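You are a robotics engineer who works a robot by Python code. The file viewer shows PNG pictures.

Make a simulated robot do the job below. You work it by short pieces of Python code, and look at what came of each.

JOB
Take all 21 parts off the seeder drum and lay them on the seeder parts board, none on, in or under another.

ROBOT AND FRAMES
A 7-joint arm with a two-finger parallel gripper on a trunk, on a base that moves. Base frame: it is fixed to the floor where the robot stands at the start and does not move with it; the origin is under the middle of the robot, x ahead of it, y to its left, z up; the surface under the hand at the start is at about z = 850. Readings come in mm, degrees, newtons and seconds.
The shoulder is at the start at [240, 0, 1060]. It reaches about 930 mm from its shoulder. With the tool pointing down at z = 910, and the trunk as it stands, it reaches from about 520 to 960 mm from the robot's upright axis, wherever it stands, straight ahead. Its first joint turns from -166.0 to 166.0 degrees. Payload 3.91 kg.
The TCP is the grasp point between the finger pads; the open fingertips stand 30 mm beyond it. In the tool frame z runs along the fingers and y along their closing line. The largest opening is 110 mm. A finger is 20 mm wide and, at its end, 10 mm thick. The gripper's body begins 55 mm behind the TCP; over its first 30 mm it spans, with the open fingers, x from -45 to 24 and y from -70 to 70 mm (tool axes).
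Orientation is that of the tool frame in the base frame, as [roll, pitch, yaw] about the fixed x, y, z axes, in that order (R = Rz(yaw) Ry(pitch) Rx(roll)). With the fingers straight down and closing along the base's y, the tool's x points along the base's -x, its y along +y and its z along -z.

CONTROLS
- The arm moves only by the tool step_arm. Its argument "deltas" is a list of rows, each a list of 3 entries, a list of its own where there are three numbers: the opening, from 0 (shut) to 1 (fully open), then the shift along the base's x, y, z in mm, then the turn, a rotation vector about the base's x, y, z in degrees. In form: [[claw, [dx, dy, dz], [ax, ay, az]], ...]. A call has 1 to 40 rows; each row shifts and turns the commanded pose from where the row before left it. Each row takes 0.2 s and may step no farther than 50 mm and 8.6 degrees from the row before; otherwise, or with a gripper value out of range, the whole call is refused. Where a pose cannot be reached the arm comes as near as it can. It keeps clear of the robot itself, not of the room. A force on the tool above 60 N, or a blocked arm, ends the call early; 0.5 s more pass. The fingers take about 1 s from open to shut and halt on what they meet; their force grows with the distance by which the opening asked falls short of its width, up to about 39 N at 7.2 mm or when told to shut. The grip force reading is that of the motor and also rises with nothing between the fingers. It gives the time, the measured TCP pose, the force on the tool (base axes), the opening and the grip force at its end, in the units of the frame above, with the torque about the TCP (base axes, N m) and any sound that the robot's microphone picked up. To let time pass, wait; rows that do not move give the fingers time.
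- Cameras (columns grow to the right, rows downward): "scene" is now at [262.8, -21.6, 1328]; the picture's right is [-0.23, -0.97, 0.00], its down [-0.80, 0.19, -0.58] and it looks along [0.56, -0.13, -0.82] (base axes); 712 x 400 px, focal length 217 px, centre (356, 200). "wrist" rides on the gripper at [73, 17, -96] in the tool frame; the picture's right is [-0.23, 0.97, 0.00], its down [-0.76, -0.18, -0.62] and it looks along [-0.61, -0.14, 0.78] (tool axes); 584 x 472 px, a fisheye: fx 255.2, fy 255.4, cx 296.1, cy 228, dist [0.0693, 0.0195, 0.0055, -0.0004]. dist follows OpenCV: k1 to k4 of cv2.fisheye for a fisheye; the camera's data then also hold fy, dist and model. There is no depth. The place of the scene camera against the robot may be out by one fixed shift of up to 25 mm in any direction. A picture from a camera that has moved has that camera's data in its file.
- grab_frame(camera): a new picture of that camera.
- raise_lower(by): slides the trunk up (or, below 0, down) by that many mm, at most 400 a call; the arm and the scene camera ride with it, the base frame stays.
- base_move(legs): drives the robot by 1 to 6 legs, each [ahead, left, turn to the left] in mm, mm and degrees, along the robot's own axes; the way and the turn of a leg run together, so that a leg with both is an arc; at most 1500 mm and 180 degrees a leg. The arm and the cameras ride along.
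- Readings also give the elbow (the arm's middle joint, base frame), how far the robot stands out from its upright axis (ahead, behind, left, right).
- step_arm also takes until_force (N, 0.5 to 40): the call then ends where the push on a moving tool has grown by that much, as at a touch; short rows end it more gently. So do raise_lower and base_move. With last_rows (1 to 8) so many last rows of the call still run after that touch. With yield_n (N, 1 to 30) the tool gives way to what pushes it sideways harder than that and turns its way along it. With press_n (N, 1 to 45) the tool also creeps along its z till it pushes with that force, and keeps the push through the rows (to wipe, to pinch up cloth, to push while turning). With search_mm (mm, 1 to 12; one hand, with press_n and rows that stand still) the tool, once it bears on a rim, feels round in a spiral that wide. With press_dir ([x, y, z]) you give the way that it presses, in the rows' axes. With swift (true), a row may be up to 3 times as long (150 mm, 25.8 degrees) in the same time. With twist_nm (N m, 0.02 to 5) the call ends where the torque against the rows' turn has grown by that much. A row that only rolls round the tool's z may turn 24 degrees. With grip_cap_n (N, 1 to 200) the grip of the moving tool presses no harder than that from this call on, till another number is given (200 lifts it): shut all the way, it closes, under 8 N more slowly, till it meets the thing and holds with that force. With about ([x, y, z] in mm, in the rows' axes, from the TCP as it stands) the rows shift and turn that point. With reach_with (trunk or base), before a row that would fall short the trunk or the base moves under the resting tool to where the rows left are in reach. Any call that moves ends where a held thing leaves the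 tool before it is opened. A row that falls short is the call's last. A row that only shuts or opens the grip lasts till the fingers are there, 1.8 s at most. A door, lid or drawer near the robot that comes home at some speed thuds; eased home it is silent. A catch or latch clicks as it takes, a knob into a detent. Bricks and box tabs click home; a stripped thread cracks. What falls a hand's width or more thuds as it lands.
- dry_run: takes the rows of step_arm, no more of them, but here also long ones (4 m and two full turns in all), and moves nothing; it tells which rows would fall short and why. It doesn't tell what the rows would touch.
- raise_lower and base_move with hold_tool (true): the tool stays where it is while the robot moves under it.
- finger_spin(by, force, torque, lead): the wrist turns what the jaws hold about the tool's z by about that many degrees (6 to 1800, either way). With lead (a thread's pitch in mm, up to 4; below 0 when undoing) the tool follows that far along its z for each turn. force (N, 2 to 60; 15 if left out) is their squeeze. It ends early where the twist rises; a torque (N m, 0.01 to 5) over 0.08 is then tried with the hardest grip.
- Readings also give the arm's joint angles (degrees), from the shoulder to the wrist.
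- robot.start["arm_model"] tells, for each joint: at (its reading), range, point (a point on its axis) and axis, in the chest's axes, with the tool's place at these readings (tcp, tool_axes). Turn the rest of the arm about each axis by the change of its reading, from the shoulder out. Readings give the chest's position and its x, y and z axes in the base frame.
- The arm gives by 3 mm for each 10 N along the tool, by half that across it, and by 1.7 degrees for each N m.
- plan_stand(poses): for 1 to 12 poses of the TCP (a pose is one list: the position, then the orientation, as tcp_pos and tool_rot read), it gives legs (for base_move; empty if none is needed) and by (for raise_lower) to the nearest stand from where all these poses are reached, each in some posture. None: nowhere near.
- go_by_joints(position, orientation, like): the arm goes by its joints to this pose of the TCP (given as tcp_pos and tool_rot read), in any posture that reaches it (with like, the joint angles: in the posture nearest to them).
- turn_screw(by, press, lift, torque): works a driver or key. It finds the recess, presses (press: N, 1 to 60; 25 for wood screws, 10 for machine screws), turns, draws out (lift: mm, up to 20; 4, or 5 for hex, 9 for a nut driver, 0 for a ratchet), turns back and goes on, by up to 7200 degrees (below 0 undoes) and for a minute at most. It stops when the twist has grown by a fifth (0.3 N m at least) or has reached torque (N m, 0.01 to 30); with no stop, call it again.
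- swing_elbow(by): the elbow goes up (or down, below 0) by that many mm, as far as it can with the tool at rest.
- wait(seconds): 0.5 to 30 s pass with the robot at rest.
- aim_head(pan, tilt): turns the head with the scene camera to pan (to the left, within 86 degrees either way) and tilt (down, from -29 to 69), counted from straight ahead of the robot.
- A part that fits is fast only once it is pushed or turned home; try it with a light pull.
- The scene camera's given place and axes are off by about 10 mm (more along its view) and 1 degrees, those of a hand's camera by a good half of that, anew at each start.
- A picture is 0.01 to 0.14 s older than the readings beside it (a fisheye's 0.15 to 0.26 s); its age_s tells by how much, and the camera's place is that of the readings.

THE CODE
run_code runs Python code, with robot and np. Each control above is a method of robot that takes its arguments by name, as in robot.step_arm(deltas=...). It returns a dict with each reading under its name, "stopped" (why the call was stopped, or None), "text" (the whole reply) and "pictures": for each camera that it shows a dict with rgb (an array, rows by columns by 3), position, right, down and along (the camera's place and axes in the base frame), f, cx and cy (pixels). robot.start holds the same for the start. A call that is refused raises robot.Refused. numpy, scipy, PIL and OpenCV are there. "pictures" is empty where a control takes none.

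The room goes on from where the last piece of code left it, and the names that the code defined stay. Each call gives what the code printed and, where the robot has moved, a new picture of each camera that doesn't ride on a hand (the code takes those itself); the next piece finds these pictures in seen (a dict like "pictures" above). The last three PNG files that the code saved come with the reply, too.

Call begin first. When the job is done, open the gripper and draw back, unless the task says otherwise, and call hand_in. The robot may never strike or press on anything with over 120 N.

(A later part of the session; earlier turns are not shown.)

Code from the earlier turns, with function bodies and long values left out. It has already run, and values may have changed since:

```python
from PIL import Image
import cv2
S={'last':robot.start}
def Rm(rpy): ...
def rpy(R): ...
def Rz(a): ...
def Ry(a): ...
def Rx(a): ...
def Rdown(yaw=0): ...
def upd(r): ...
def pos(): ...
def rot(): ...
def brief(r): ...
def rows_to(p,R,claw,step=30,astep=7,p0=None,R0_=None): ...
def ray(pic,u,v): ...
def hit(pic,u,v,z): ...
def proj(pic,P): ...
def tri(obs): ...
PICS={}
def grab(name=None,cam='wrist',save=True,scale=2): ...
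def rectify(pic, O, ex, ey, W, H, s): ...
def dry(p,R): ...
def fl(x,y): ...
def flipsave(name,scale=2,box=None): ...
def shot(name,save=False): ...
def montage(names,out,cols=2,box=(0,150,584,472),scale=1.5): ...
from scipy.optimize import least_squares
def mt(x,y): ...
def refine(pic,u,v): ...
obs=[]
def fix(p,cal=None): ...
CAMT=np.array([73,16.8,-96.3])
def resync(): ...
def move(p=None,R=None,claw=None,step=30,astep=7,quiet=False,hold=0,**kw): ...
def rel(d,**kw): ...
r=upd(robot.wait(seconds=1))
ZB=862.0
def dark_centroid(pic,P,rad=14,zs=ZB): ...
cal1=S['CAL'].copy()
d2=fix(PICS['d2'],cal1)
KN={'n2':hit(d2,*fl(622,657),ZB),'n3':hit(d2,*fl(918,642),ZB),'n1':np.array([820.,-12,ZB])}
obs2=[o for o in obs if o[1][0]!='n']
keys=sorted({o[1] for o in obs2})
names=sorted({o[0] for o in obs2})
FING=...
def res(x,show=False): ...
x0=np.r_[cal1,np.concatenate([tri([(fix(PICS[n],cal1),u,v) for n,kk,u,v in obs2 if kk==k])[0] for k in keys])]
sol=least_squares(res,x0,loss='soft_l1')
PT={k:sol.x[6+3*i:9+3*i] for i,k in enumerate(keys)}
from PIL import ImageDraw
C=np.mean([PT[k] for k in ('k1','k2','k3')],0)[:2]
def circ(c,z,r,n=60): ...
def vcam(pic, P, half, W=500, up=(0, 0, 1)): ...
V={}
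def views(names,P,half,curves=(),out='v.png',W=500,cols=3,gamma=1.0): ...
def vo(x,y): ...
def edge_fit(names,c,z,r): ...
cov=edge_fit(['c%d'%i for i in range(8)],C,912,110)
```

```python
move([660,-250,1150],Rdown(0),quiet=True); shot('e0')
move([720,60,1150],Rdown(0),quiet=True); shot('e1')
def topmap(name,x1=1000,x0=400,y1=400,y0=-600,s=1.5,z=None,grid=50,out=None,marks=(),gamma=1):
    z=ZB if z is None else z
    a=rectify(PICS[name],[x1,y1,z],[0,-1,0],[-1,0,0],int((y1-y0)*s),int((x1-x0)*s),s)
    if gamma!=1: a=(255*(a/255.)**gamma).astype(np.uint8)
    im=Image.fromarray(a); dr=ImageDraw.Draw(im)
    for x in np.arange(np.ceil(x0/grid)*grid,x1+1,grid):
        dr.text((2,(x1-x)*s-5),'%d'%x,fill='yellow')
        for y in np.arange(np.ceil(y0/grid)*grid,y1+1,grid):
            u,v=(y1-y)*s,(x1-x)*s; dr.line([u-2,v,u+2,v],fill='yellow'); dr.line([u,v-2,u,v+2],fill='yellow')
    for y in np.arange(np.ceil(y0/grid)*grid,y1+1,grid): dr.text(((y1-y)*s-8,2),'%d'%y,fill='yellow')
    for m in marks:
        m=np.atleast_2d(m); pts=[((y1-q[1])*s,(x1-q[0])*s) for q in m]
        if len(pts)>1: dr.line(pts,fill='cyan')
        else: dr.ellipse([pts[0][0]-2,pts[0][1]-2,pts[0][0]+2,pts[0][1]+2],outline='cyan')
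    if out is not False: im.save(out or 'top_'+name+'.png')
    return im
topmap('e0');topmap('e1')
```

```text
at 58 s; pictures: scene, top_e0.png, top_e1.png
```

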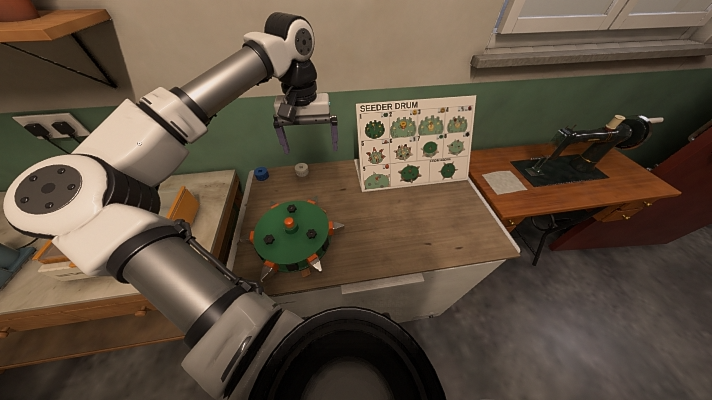

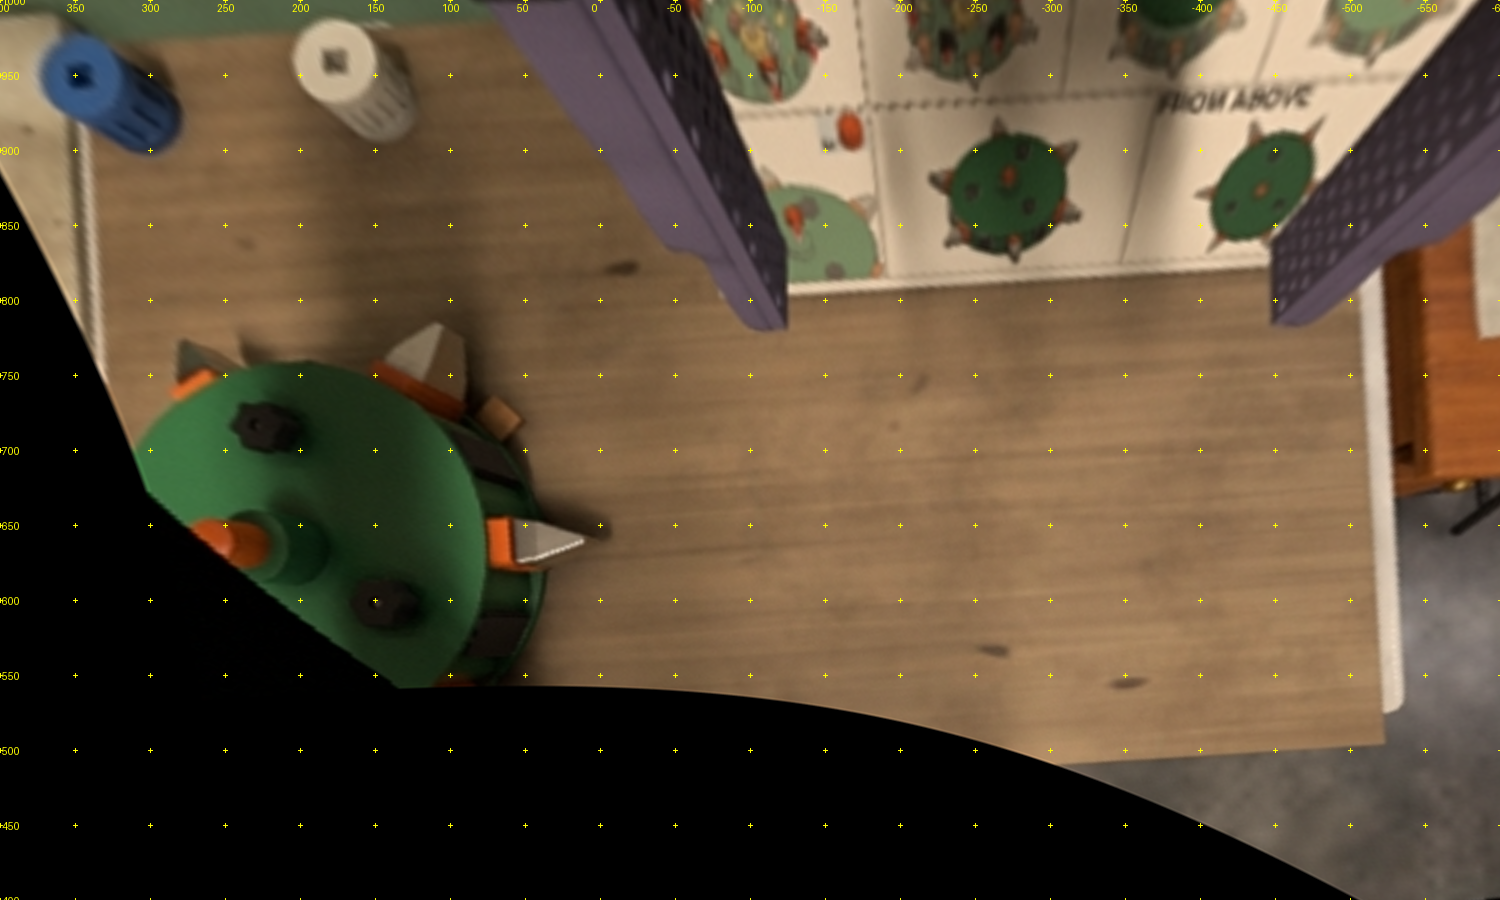

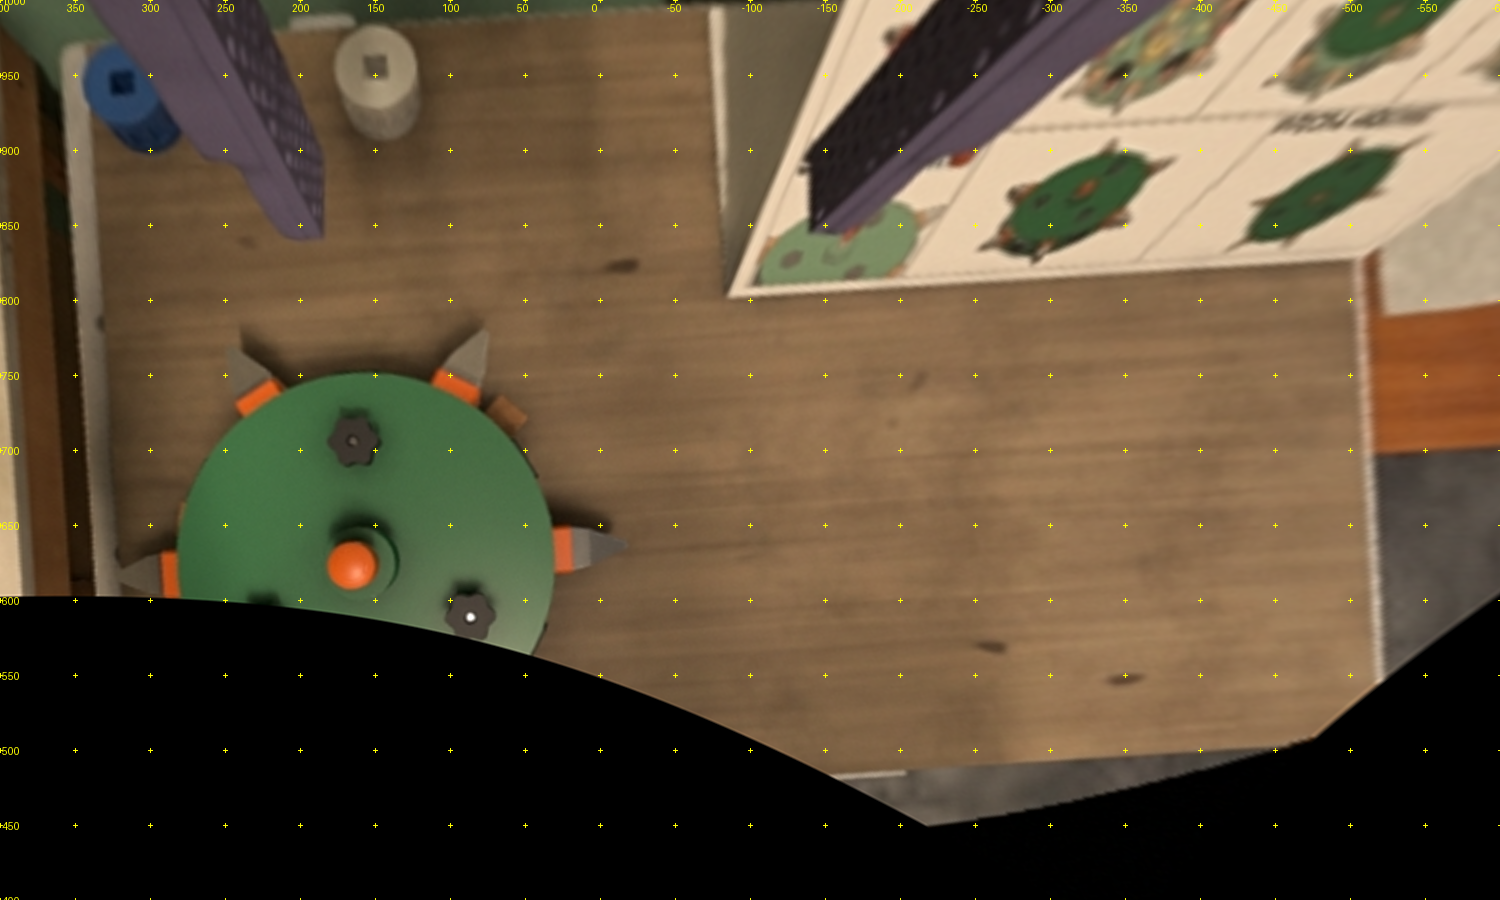

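```python
C=np.array([627.8,146.3])
move([*C,1020],Rdown(30),claw=45/110,quiet=True)
move([*C,965.5],step=10,quiet=True)
shot('f0',True); brief(S['last']); print(PICS['f0']['raw']['position']-PICS['f0']['R']@CAMT)
```

```text
t 61.7 pos [628.3, 146.2, 965.5] rot [-179.4, 0.1, -149.9] F [0.7, -0.2, 0.4] T [-0.03, 0.03, -0.03] w 45.4 ff 0.1 stop None q [-81.6, 93.4, 90.1, 121.3, 87.0, 87.6, 110.3]
   >> mean force: [0.36, 0.08, 0.43]
[629.73175262 148.78816691 966.30876153]
at 62 s; pictures: scene, f0.png
```

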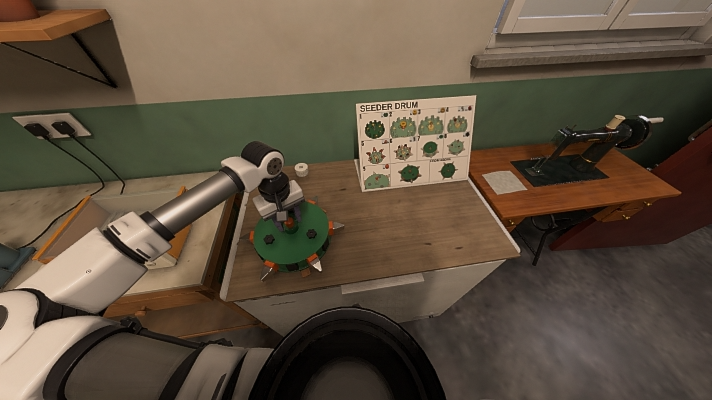

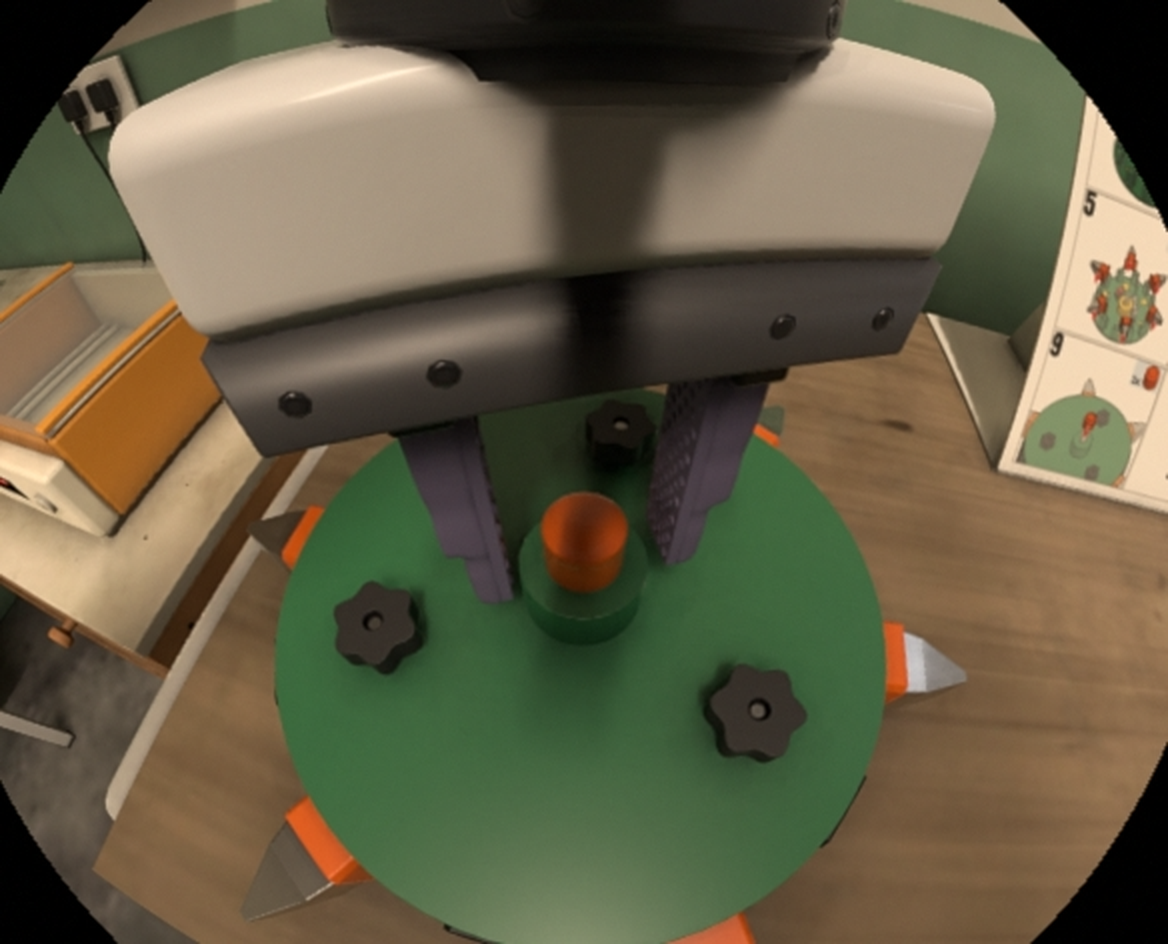

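```python
def grip(claw=0.0,**kw):
    S['claw']=claw
    r=upd(robot.step_arm(deltas=[[claw,[0,0,0],[0,0,0]]]*4,**kw)); brief(r); return r
grip(0.0)
r=rel([0,0,8],step=1,until_force=15)
shot('f1',True); brief(S['last'])
```

```text
t 63.0 pos [628.4, 147.5, 967.6] rot [-179.5, 0.1, -150.2] F [0.9, 1.2, 4.9] T [-0.01, 0.07, 0.02] w 22.7 ff 38.8 stop None q [-81.6, 93.5, 90.0, 121.3, 87.0, 87.7, 110.5]
   >> mean force: [0.25, 0.49, 2.35]
   >> joints allow a turn about the tool's z of: [60.0, -280.0]
t 65.0 pos [628.8, 146.5, 973.5] rot [-179.5, 0.1, -150.2] F [-0.3, -1.1, 0.0] T [-0.01, 0.02, 0.0] w 22.7 ff 38.9 stop None q [-81.6, 93.9, 89.2, 121.2, 86.2, 88.1, 110.7]
   >> joints allow a turn about the tool's z of: [60.0, -280.0]
   >> heard: pop
t 65.6 pos [628.8, 146.4, 973.5] rot [-179.5, 0.1, -150.2] F [0.0, -0.1, -0.1] T [0.01, 0.0, 0.02] w 22.7 ff 39.1 stop None q [-81.6, 93.9, 89.3, 121.2, 86.2, 88.1, 110.7]
   >> mean force: [0.08, -0.08, -0.24]
at 66 s; pictures: scene, f1.png
```

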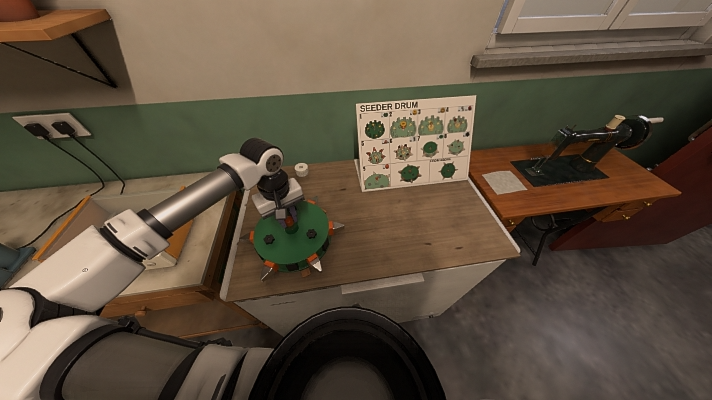

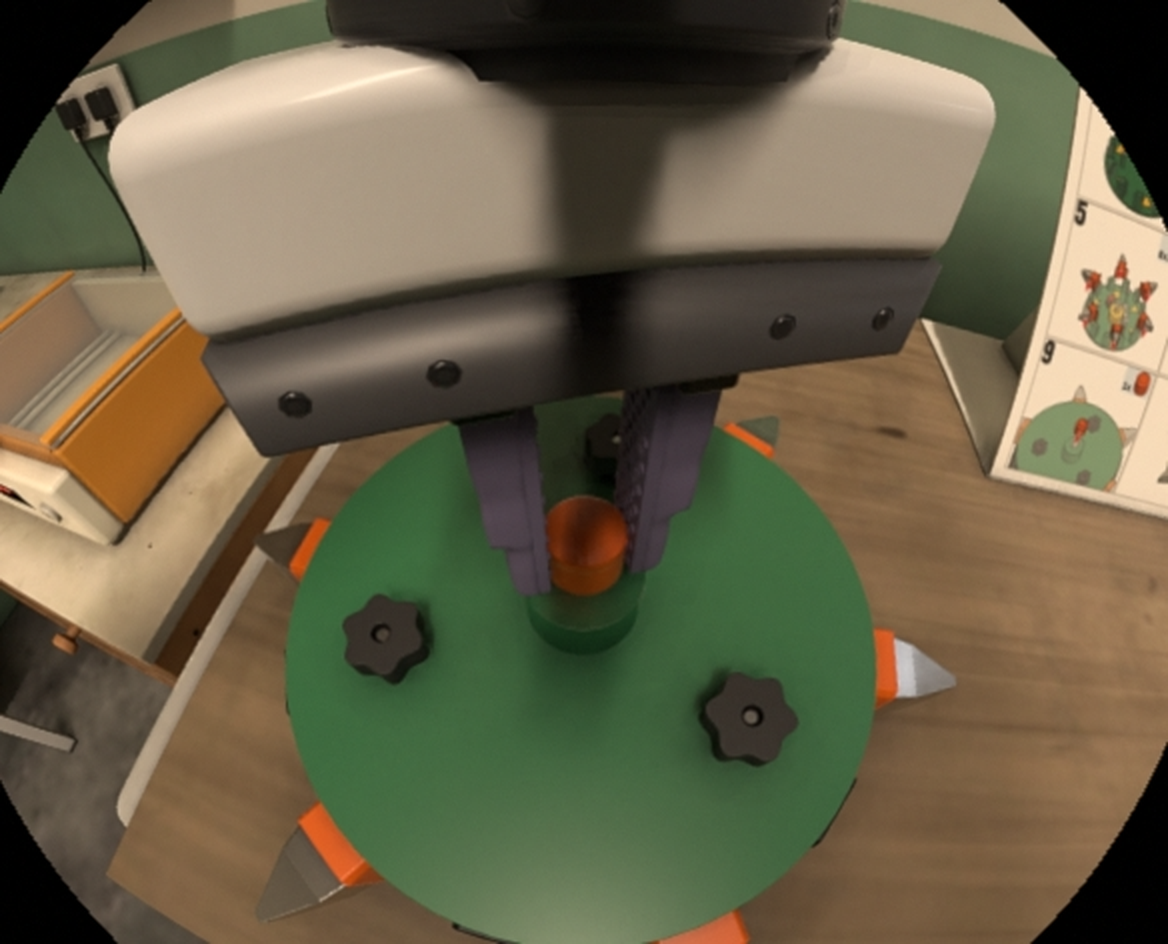

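```python
rel([0,0,20],step=4,until_force=15)
rel([0,0,30],quiet=True)
shot('f2',True)
dry([845,230,900],Rdown(30))
```

```text
t 67.0 pos [627.7, 146.7, 993.3] rot [-179.5, 0.1, -150.2] F [-0.5, 0.0, -0.3] T [0.02, -0.01, 0.0] w 22.7 ff 38.6 stop None q [-81.7, 95.4, 86.8, 121.0, 83.7, 89.5, 110.8]
   >> joints allow a turn about the tool's z of: [60.0, -280.0]
every row is in reach
at 68 s; pictures: scene, f2.png
```

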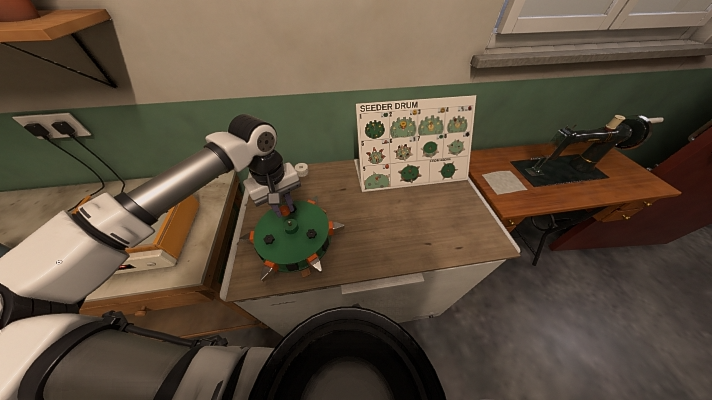

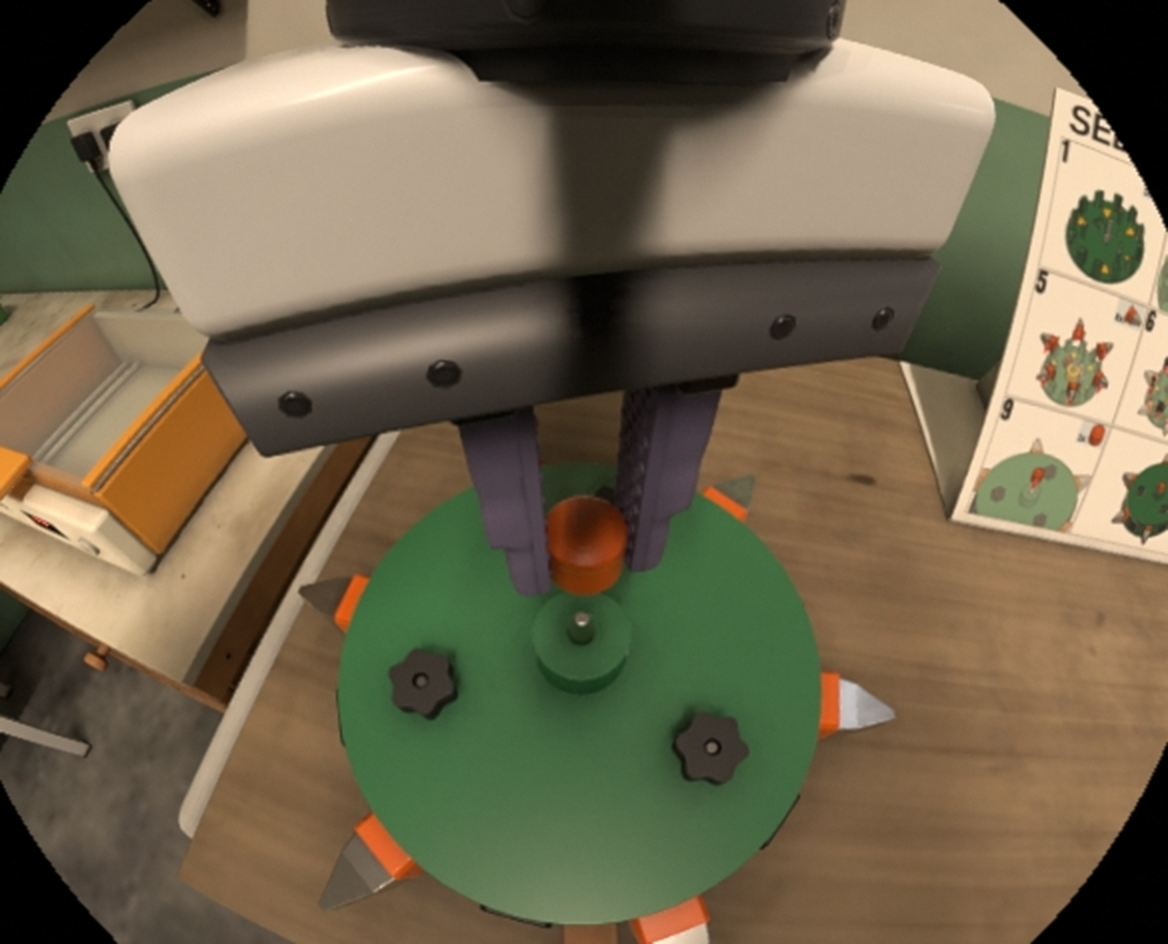

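```python
PLACED={}
def lower(xy,zexp,R=None,f=4,pre=7,over=5):
    move([xy[0],xy[1],zexp+pre+15],R,quiet=True)
    move([xy[0],xy[1],zexp+pre],step=8,quiet=True)
    r=move([xy[0],xy[1],zexp-over],step=1.2,until_force=f,quiet=True)
    print('lower: expected',zexp,'got',pos()[2],'touched' if r['stopped'] else 'NO TOUCH')
    return r
def release(extra=12,up=60):
    w=S['last']['width']
    S['claw']=min(1,(w+extra)/110)
    r=upd(robot.step_arm(deltas=[[S['claw'],[0,0,0],[0,0,0]]]*3)); brief(r)
    rel([0,0,25],step=6,quiet=True); r=rel([0,0,up-25]); return r
move([845,220,1010],Rdown(10),quiet=True)
r=lower([845,220],897)
shot('f3',True)
```

```text
lower: expected 897 got 892.3 NO TOUCH
at 75 s; pictures: scene, f3.png
```

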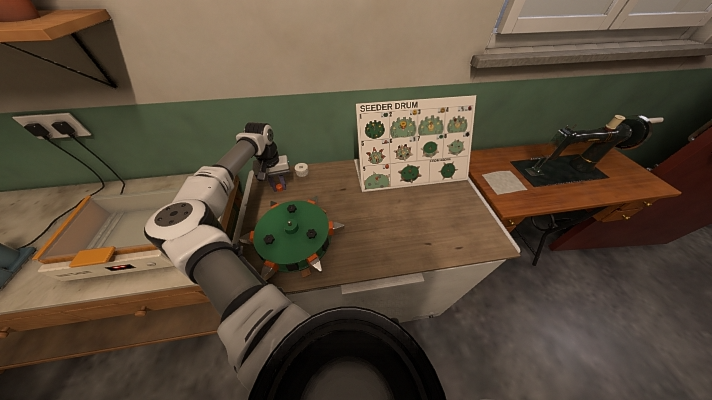

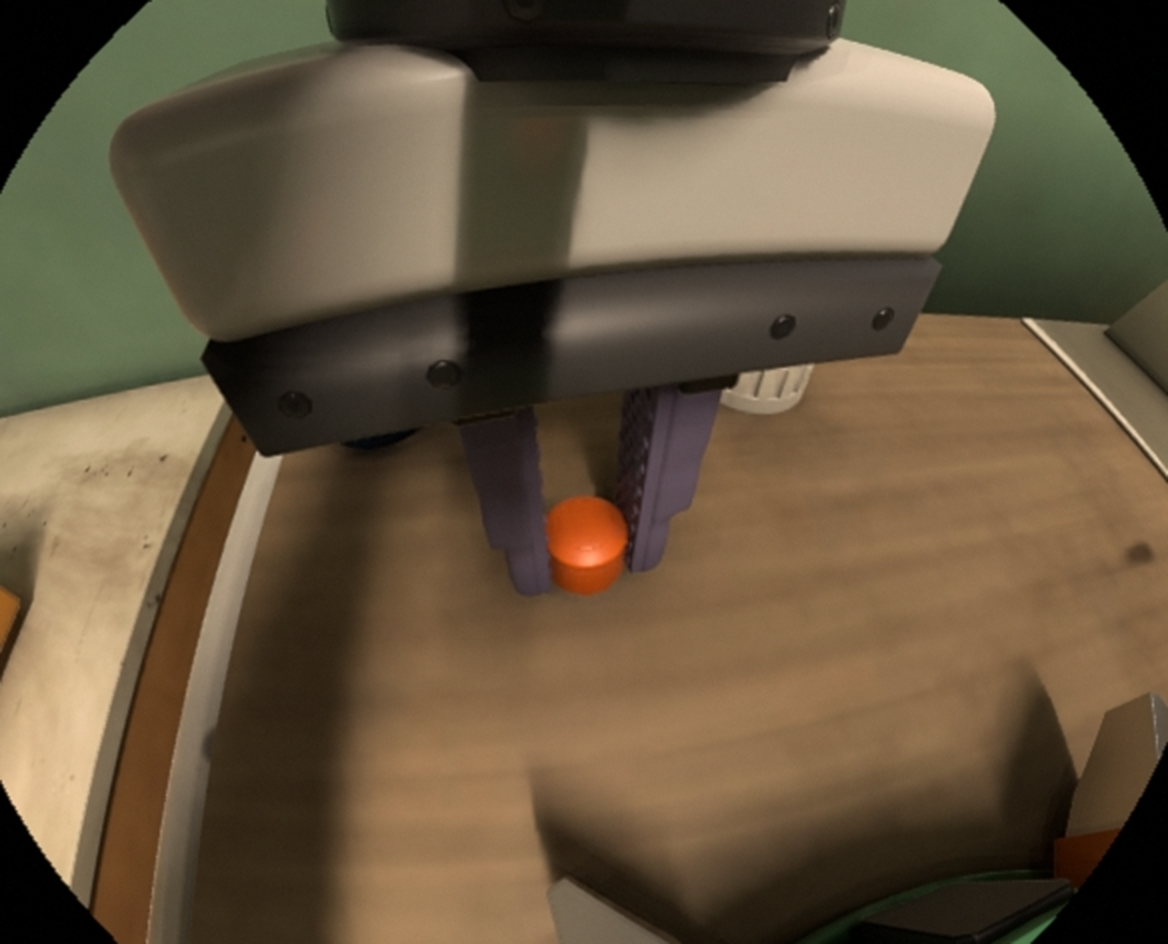

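```python
brief(S['last'])
r=rel([0,0,-5],step=1,until_force=4)
r=upd(robot.wait(seconds=0.6)); brief(r)
```

```text
t 75.3 pos [845.9, 219.4, 892.3] rot [-179.8, 0.1, -170.1] F [0.1, 0.5, 0.8] T [0.05, 0.0, 0.0] w 22.7 ff 38.6 stop None q [-52.2, 86.6, 95.0, 64.2, 90.8, 83.9, 157.9]
   >> mean force: [-0.22, 0.27, 0.78]
t 76.6 pos [845.8, 219.4, 892.3] rot [-179.8, 0.1, -170.1] F [0.0, -0.2, 1.4] T [0.0, 0.01, 0.02] w 22.7 ff 38.6 stop stopped in row 4: the force on the tool changed by as much as was asked; the commanded pose now lies on the row's line, as far along as the tool got q [-52.2, 86.6, 95.0, 64.3, 90.7, 83.8, 157.9]
   >> joints allow a turn about the tool's z of: [10.0, -330.0]
   >> stopped in row 4: the force on the tool changed by as much as was asked; the commanded pose now lies on the row's line, as far along as the tool got
  resynced; off by [ 0.8 -0.6  5.3]
t 77.2 pos [845.8, 219.4, 892.3] rot [-179.8, 0.1, -170.1] F [-0.4, -0.9, 0.3] T [-0.01, -0.02, 0.02] w 22.7 ff 38.3 stop None q [-52.2, 86.6, 95.0, 64.2, 90.7, 83.8, 157.9]
   >> mean force: [-0.18, -0.31, 0.51]
at 77 s; pictures: scene
```

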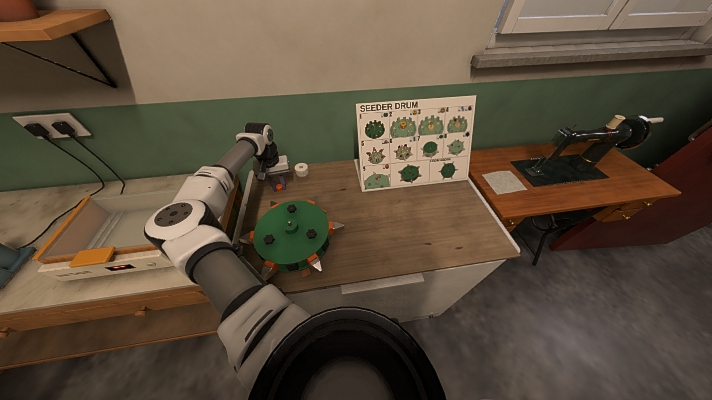

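```python
release(14,90); PLACED['cap']=(845,220)
shot('f4',True)
K={k:PT[k][:2].copy() for k in ('k1','k2','k3')}
# knob lobe angles
def lobes(name,c,z=928):
    p=PICS[name]; g=p['rgb'].astype(np.float32); gr=(g[...,1]-g[...,0])/(g.sum(2)+20)
    a=np.radians(np.arange(0,360,3)); out=[]
    for r_ in (11.5,12.5,13.5):
        uv=proj(p,np.stack([c[0]+r_*np.cos(a),c[1]+r_*np.sin(a),np.full(len(a),z)],1)).astype(np.float32)
        val=-cv2.remap(gr,uv[None,:,0],uv[None,:,1],cv2.INTER_LINEAR)[0]
        out.append((val*np.exp(6j*a)).sum())
    return round(float(np.degrees(np.angle(sum(out)))/6%60),1)
for k in K: print(k,[lobes(n,K[k]) for n in ('c0','c2','c3','c5','c6')])
```

```text
t 78.1 pos [845.8, 219.5, 892.3] rot [-179.8, 0.1, -170.1] F [0.6, -0.6, 0.0] T [0.04, -0.02, -0.01] w 37.0 ff 0.2 stop None q [-52.2, 86.6, 95.0, 64.3, 90.7, 83.9, 157.9]
   >> mean force: [-0.13, 0.04, 0.16]
   >> joints allow a turn about the tool's z of: [10.0, -330.0]
t 80.8 pos [846.4, 219.9, 982.2] rot [-179.7, 0.1, -170.1] F [-0.1, 0.1, 0.0] T [-0.01, 0.02, 0.02] w 37.0 ff 0.0 stop None q [-52.7, 93.5, 90.9, 65.2, 86.2, 90.5, 157.6]
   >> joints allow a turn about the tool's z of: [10.0, -330.0]
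k1 [33.1, 33.7, 32.9, 33.9, 34.3]
k2 [33.6, 32.6, 33.7, 34.9, 33.7]
k3 [34.7, 34.7, 33.6, 34.8, 33.6]
at 81 s; pictures: scene, f4.png
```

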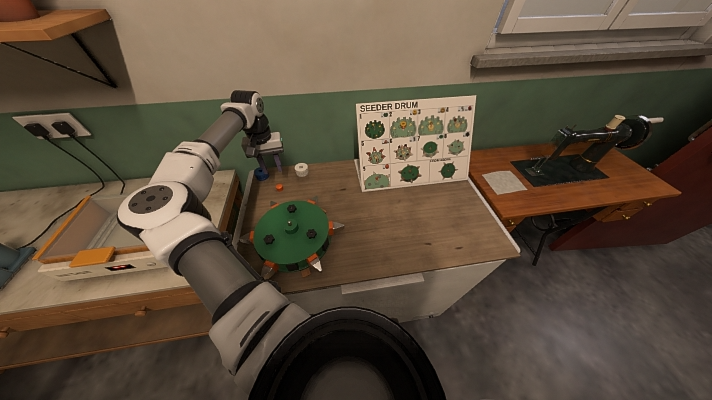

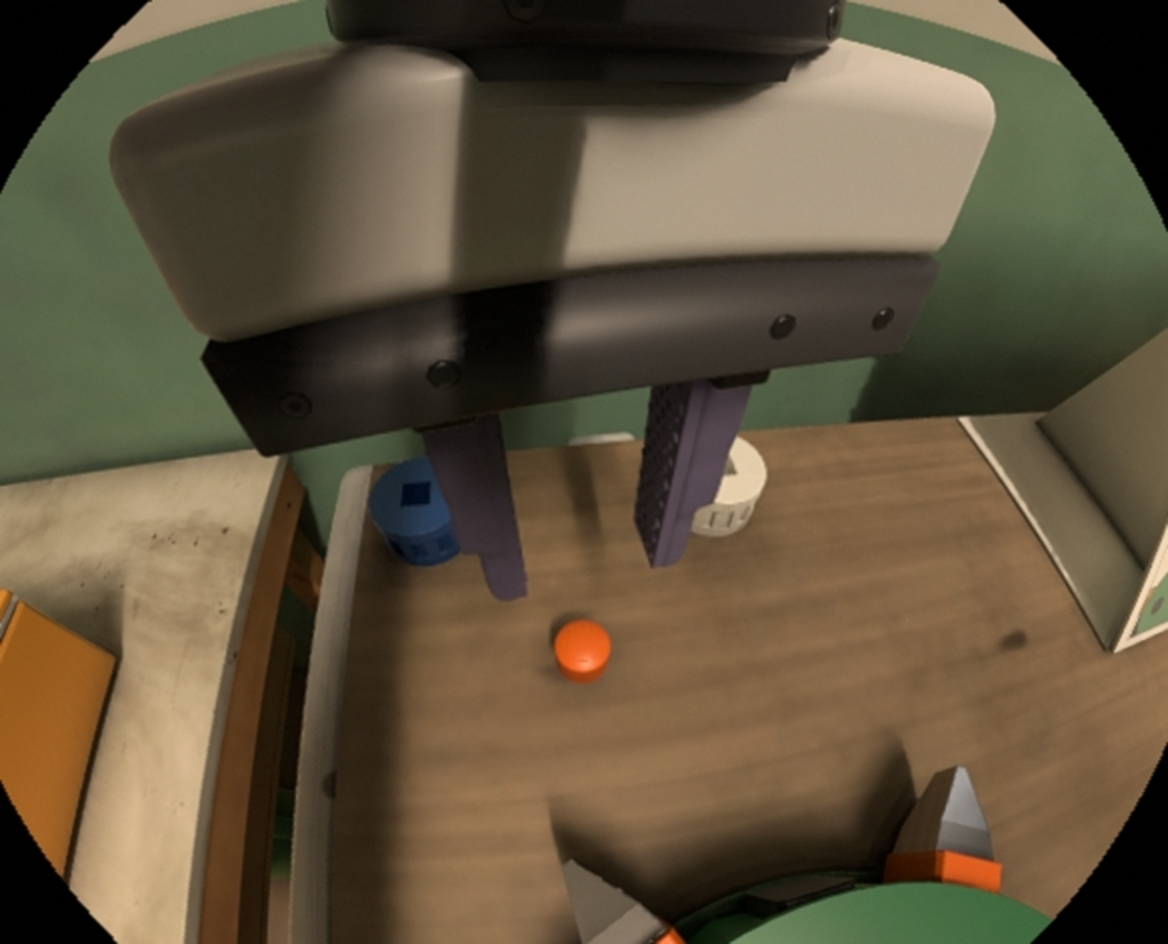

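```python
move([845,220,1020],quiet=True)
move([*K['k1'],1010],Rdown(93.7),claw=42/110,quiet=True)
move([*K['k1'],960],step=15,quiet=True)
move([*K['k1'],945.5],step=4,until_force=6)
shot('g0',True)
grip(0.0)
r=rel([0,0,5],step=1,until_force=10)
r=upd(robot.wait(seconds=0.6)); brief(r)
```

```text
t 87.6 pos [598.3, 86.3, 945.3] rot [-179.8, -0.1, -86.3] F [-1.3, -0.3, 0.1] T [0.01, -0.02, -0.01] w 41.8 ff 0.0 stop None q [-78.1, 97.3, 95.7, 130.1, 88.1, 80.8, 34.9]
   >> joints allow a turn about the tool's z of: [130.0, -210.0]
t 89.7 pos [596.8, 85.0, 947.5] rot [179.9, -0.1, -86.4] F [-3.9, 0.3, 0.2] T [0.02, 0.04, -0.04] w 27.2 ff 39.2 stop None q [-78.2, 97.3, 95.7, 130.2, 87.9, 80.9, 34.9]
   >> mean force: [-2.44, 0.19, 0.19]
   >> joints allow a turn about the tool's z of: [130.0, -210.0]
t 91.4 pos [597.3, 84.8, 947.5] rot [179.9, -0.1, -86.3] F [1.1, -0.1, 0.3] T [0.02, 0.14, 0.05] w 27.2 ff 38.8 stop stopped in row 5: the force on the tool changed by as much as was asked; the commanded pose now lies on the row's line, as far along as the tool got q [-78.1, 97.4, 95.7, 130.2, 87.9, 80.9, 34.8]
   >> joints allow a turn about the tool's z of: [130.0, -210.0]
   >> stopped in row 5: the force on the tool changed by as much as was asked; the commanded pose now lies on the row's line, as far along as the tool got
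  resynced; off by [-0.1 -0.4 -3. ]
t 92.0 pos [597.3, 84.8, 947.5] rot [179.9, -0.1, -86.3] F [-2.9, -2.8, 1.2] T [-0.01, 0.07, 0.08] w 27.2 ff 39.1 stop None q [-78.1, 97.4, 95.7, 130.1, 87.9, 80.9, 34.9]
   >> mean force: [-1.63, -1.71, 0.23]
at 92 s; pictures: scene, g0.png
```

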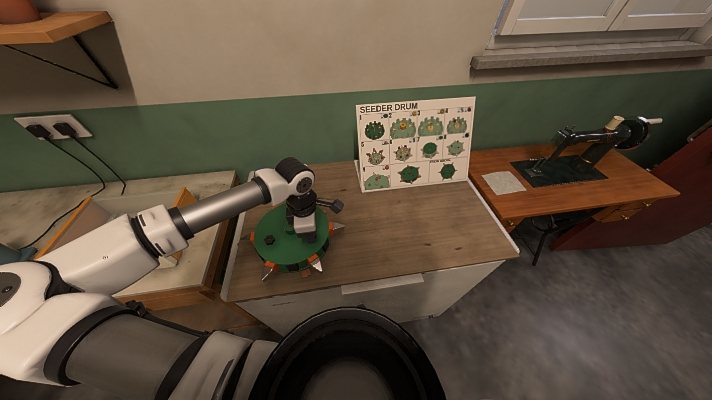

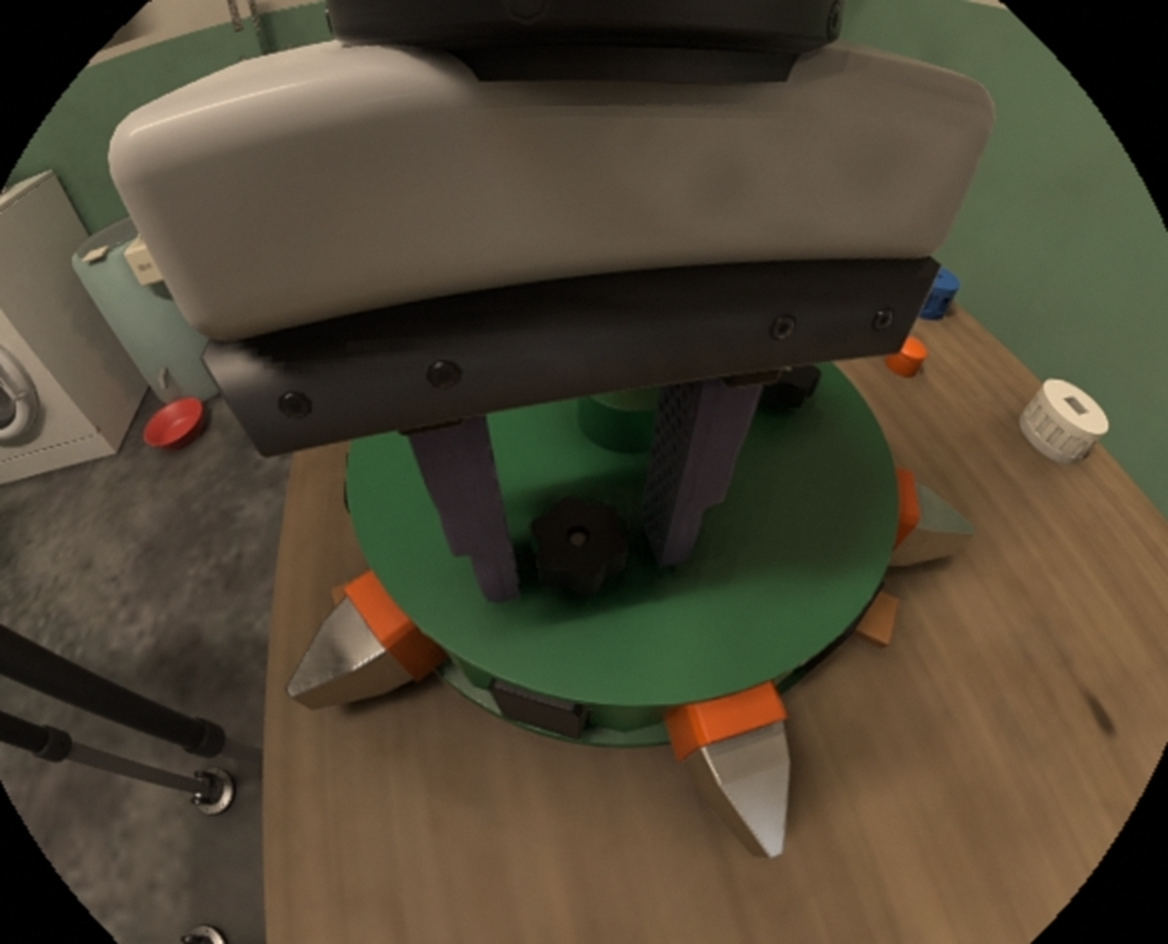

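```python
r=upd(robot.finger_spin(by=-360,lead=-1.0,force=20)); brief(r)
shot('g1',True)
```

```text
t 114.5 pos [595.9, 84.2, 946.7] rot [-179.8, -0.1, 93.7] F [-0.5, -0.5, 0.1] T [-0.01, -0.03, -0.02] w 42.9 ff 0.0 stop None q [-76.5, 107.3, 100.5, 130.1, 82.9, 71.2, -144.5]
   >> mean force: [-0.12, -0.02, -0.09]
   >> fingers rolled: -360.0
   >> strokes: 3
at 115 s; pictures: scene, g1.png
```

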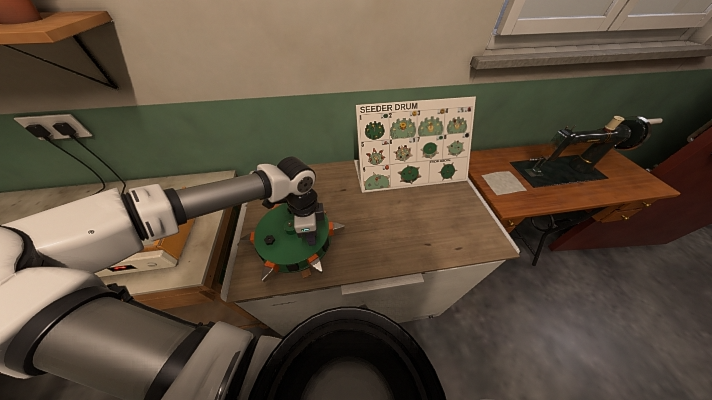

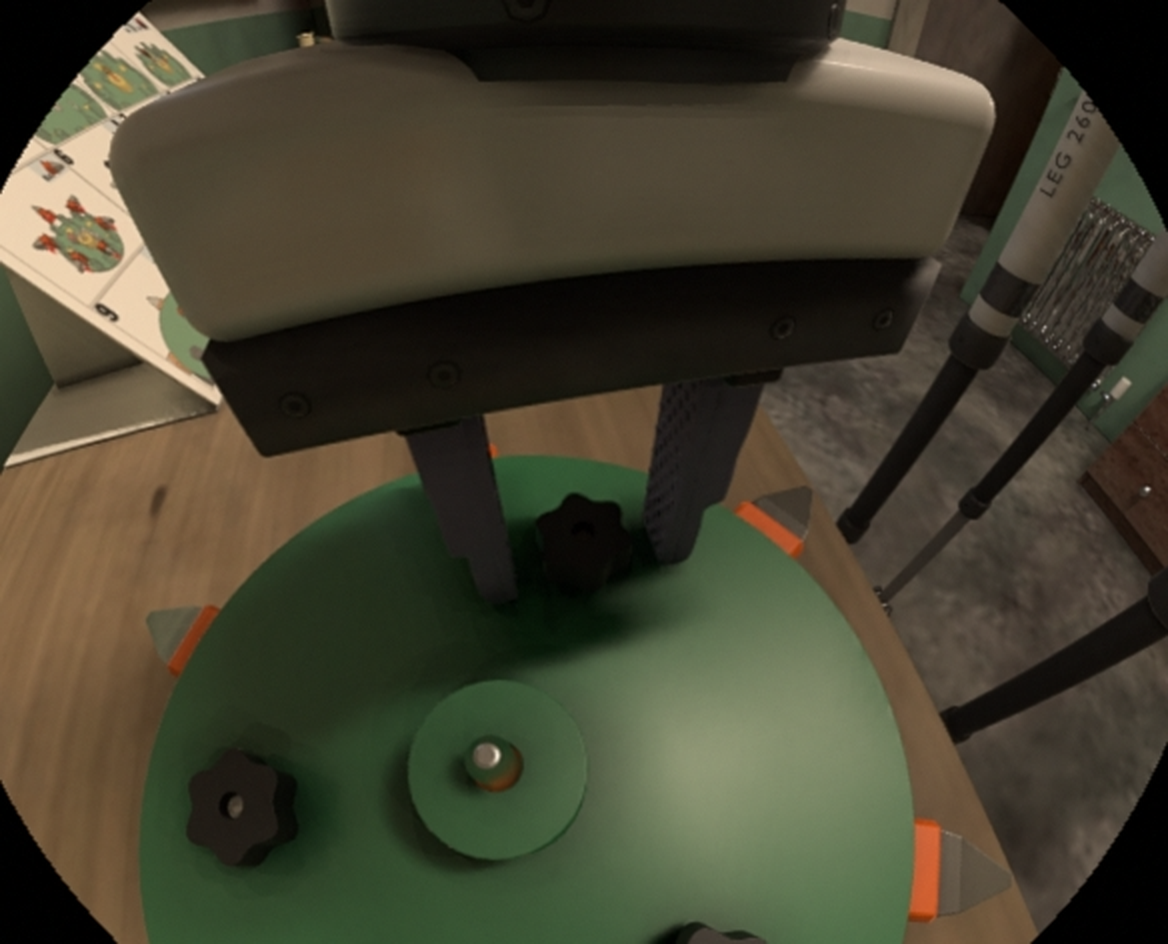

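```python
views(['g0','g1'],[*K['k1'],928],28,[circ(K['k1'],928,14),circ(K['k1'],928,3),circ(K['k1'],931,3),circ(K['k1'],934,3)],gamma=0.45,W=700)
```

```text
at 115 s; pictures: v.png
```

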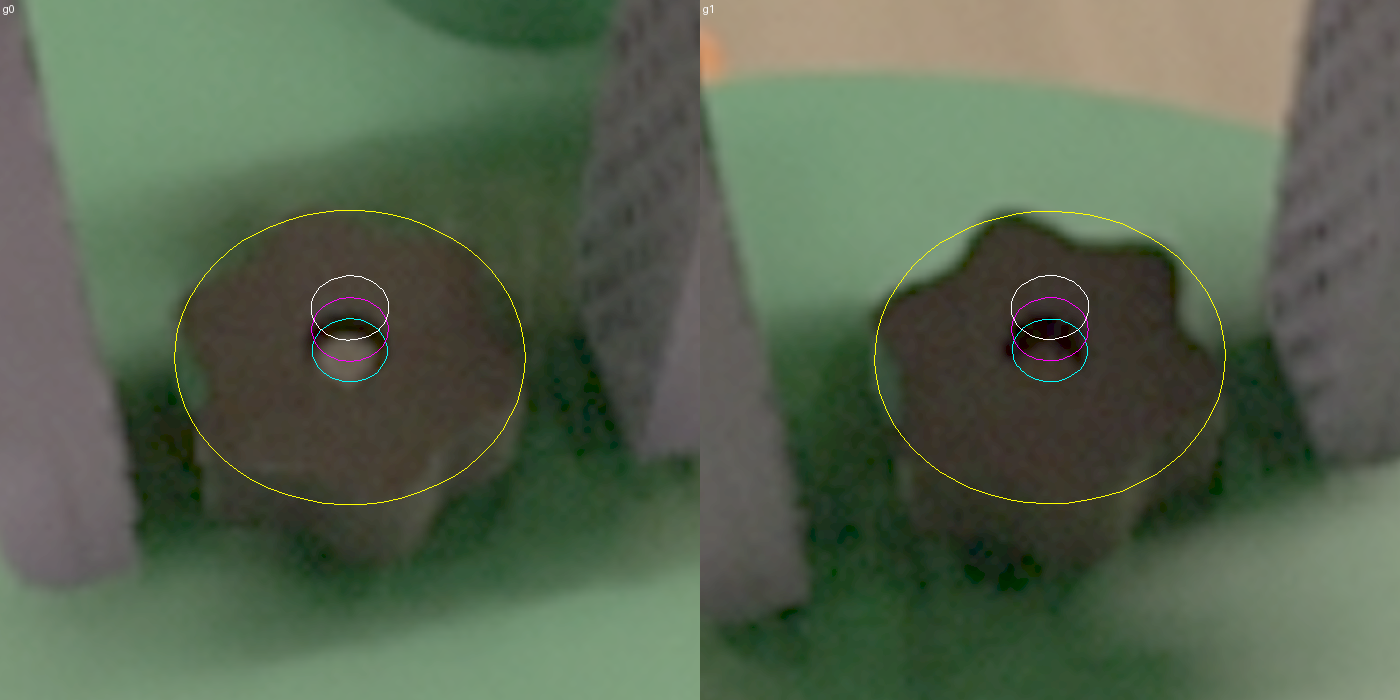

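```python
import datetime; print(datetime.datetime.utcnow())
r=upd(robot.finger_spin(by=-1080,lead=-1.0,force=20)); brief(r)
shot('g2',True)
views(['g1','g2'],[*K['k1'],928],28,[circ(K['k1'],928,14),circ(K['k1'],928,3),circ(K['k1'],931,3),circ(K['k1'],934,3)],gamma=0.45,W=700)
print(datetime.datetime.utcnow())
```

```text
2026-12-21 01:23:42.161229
t 183.7 pos [596.4, 84.0, 949.4] rot [179.4, 0.8, 103.5] F [-0.5, -0.4, 0.6] T [-0.01, 0.0, -0.02] w 44.0 ff 0.0 stop None q [-78.5, 99.5, 96.0, 130.7, 86.9, 78.3, -155.0]
   >> mean force: [-0.1, -0.05, 0.03]
   >> fingers rolled: -910.0
   >> strokes: 6
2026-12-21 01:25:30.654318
at 184 s; pictures: scene, g2.png, v.png
```

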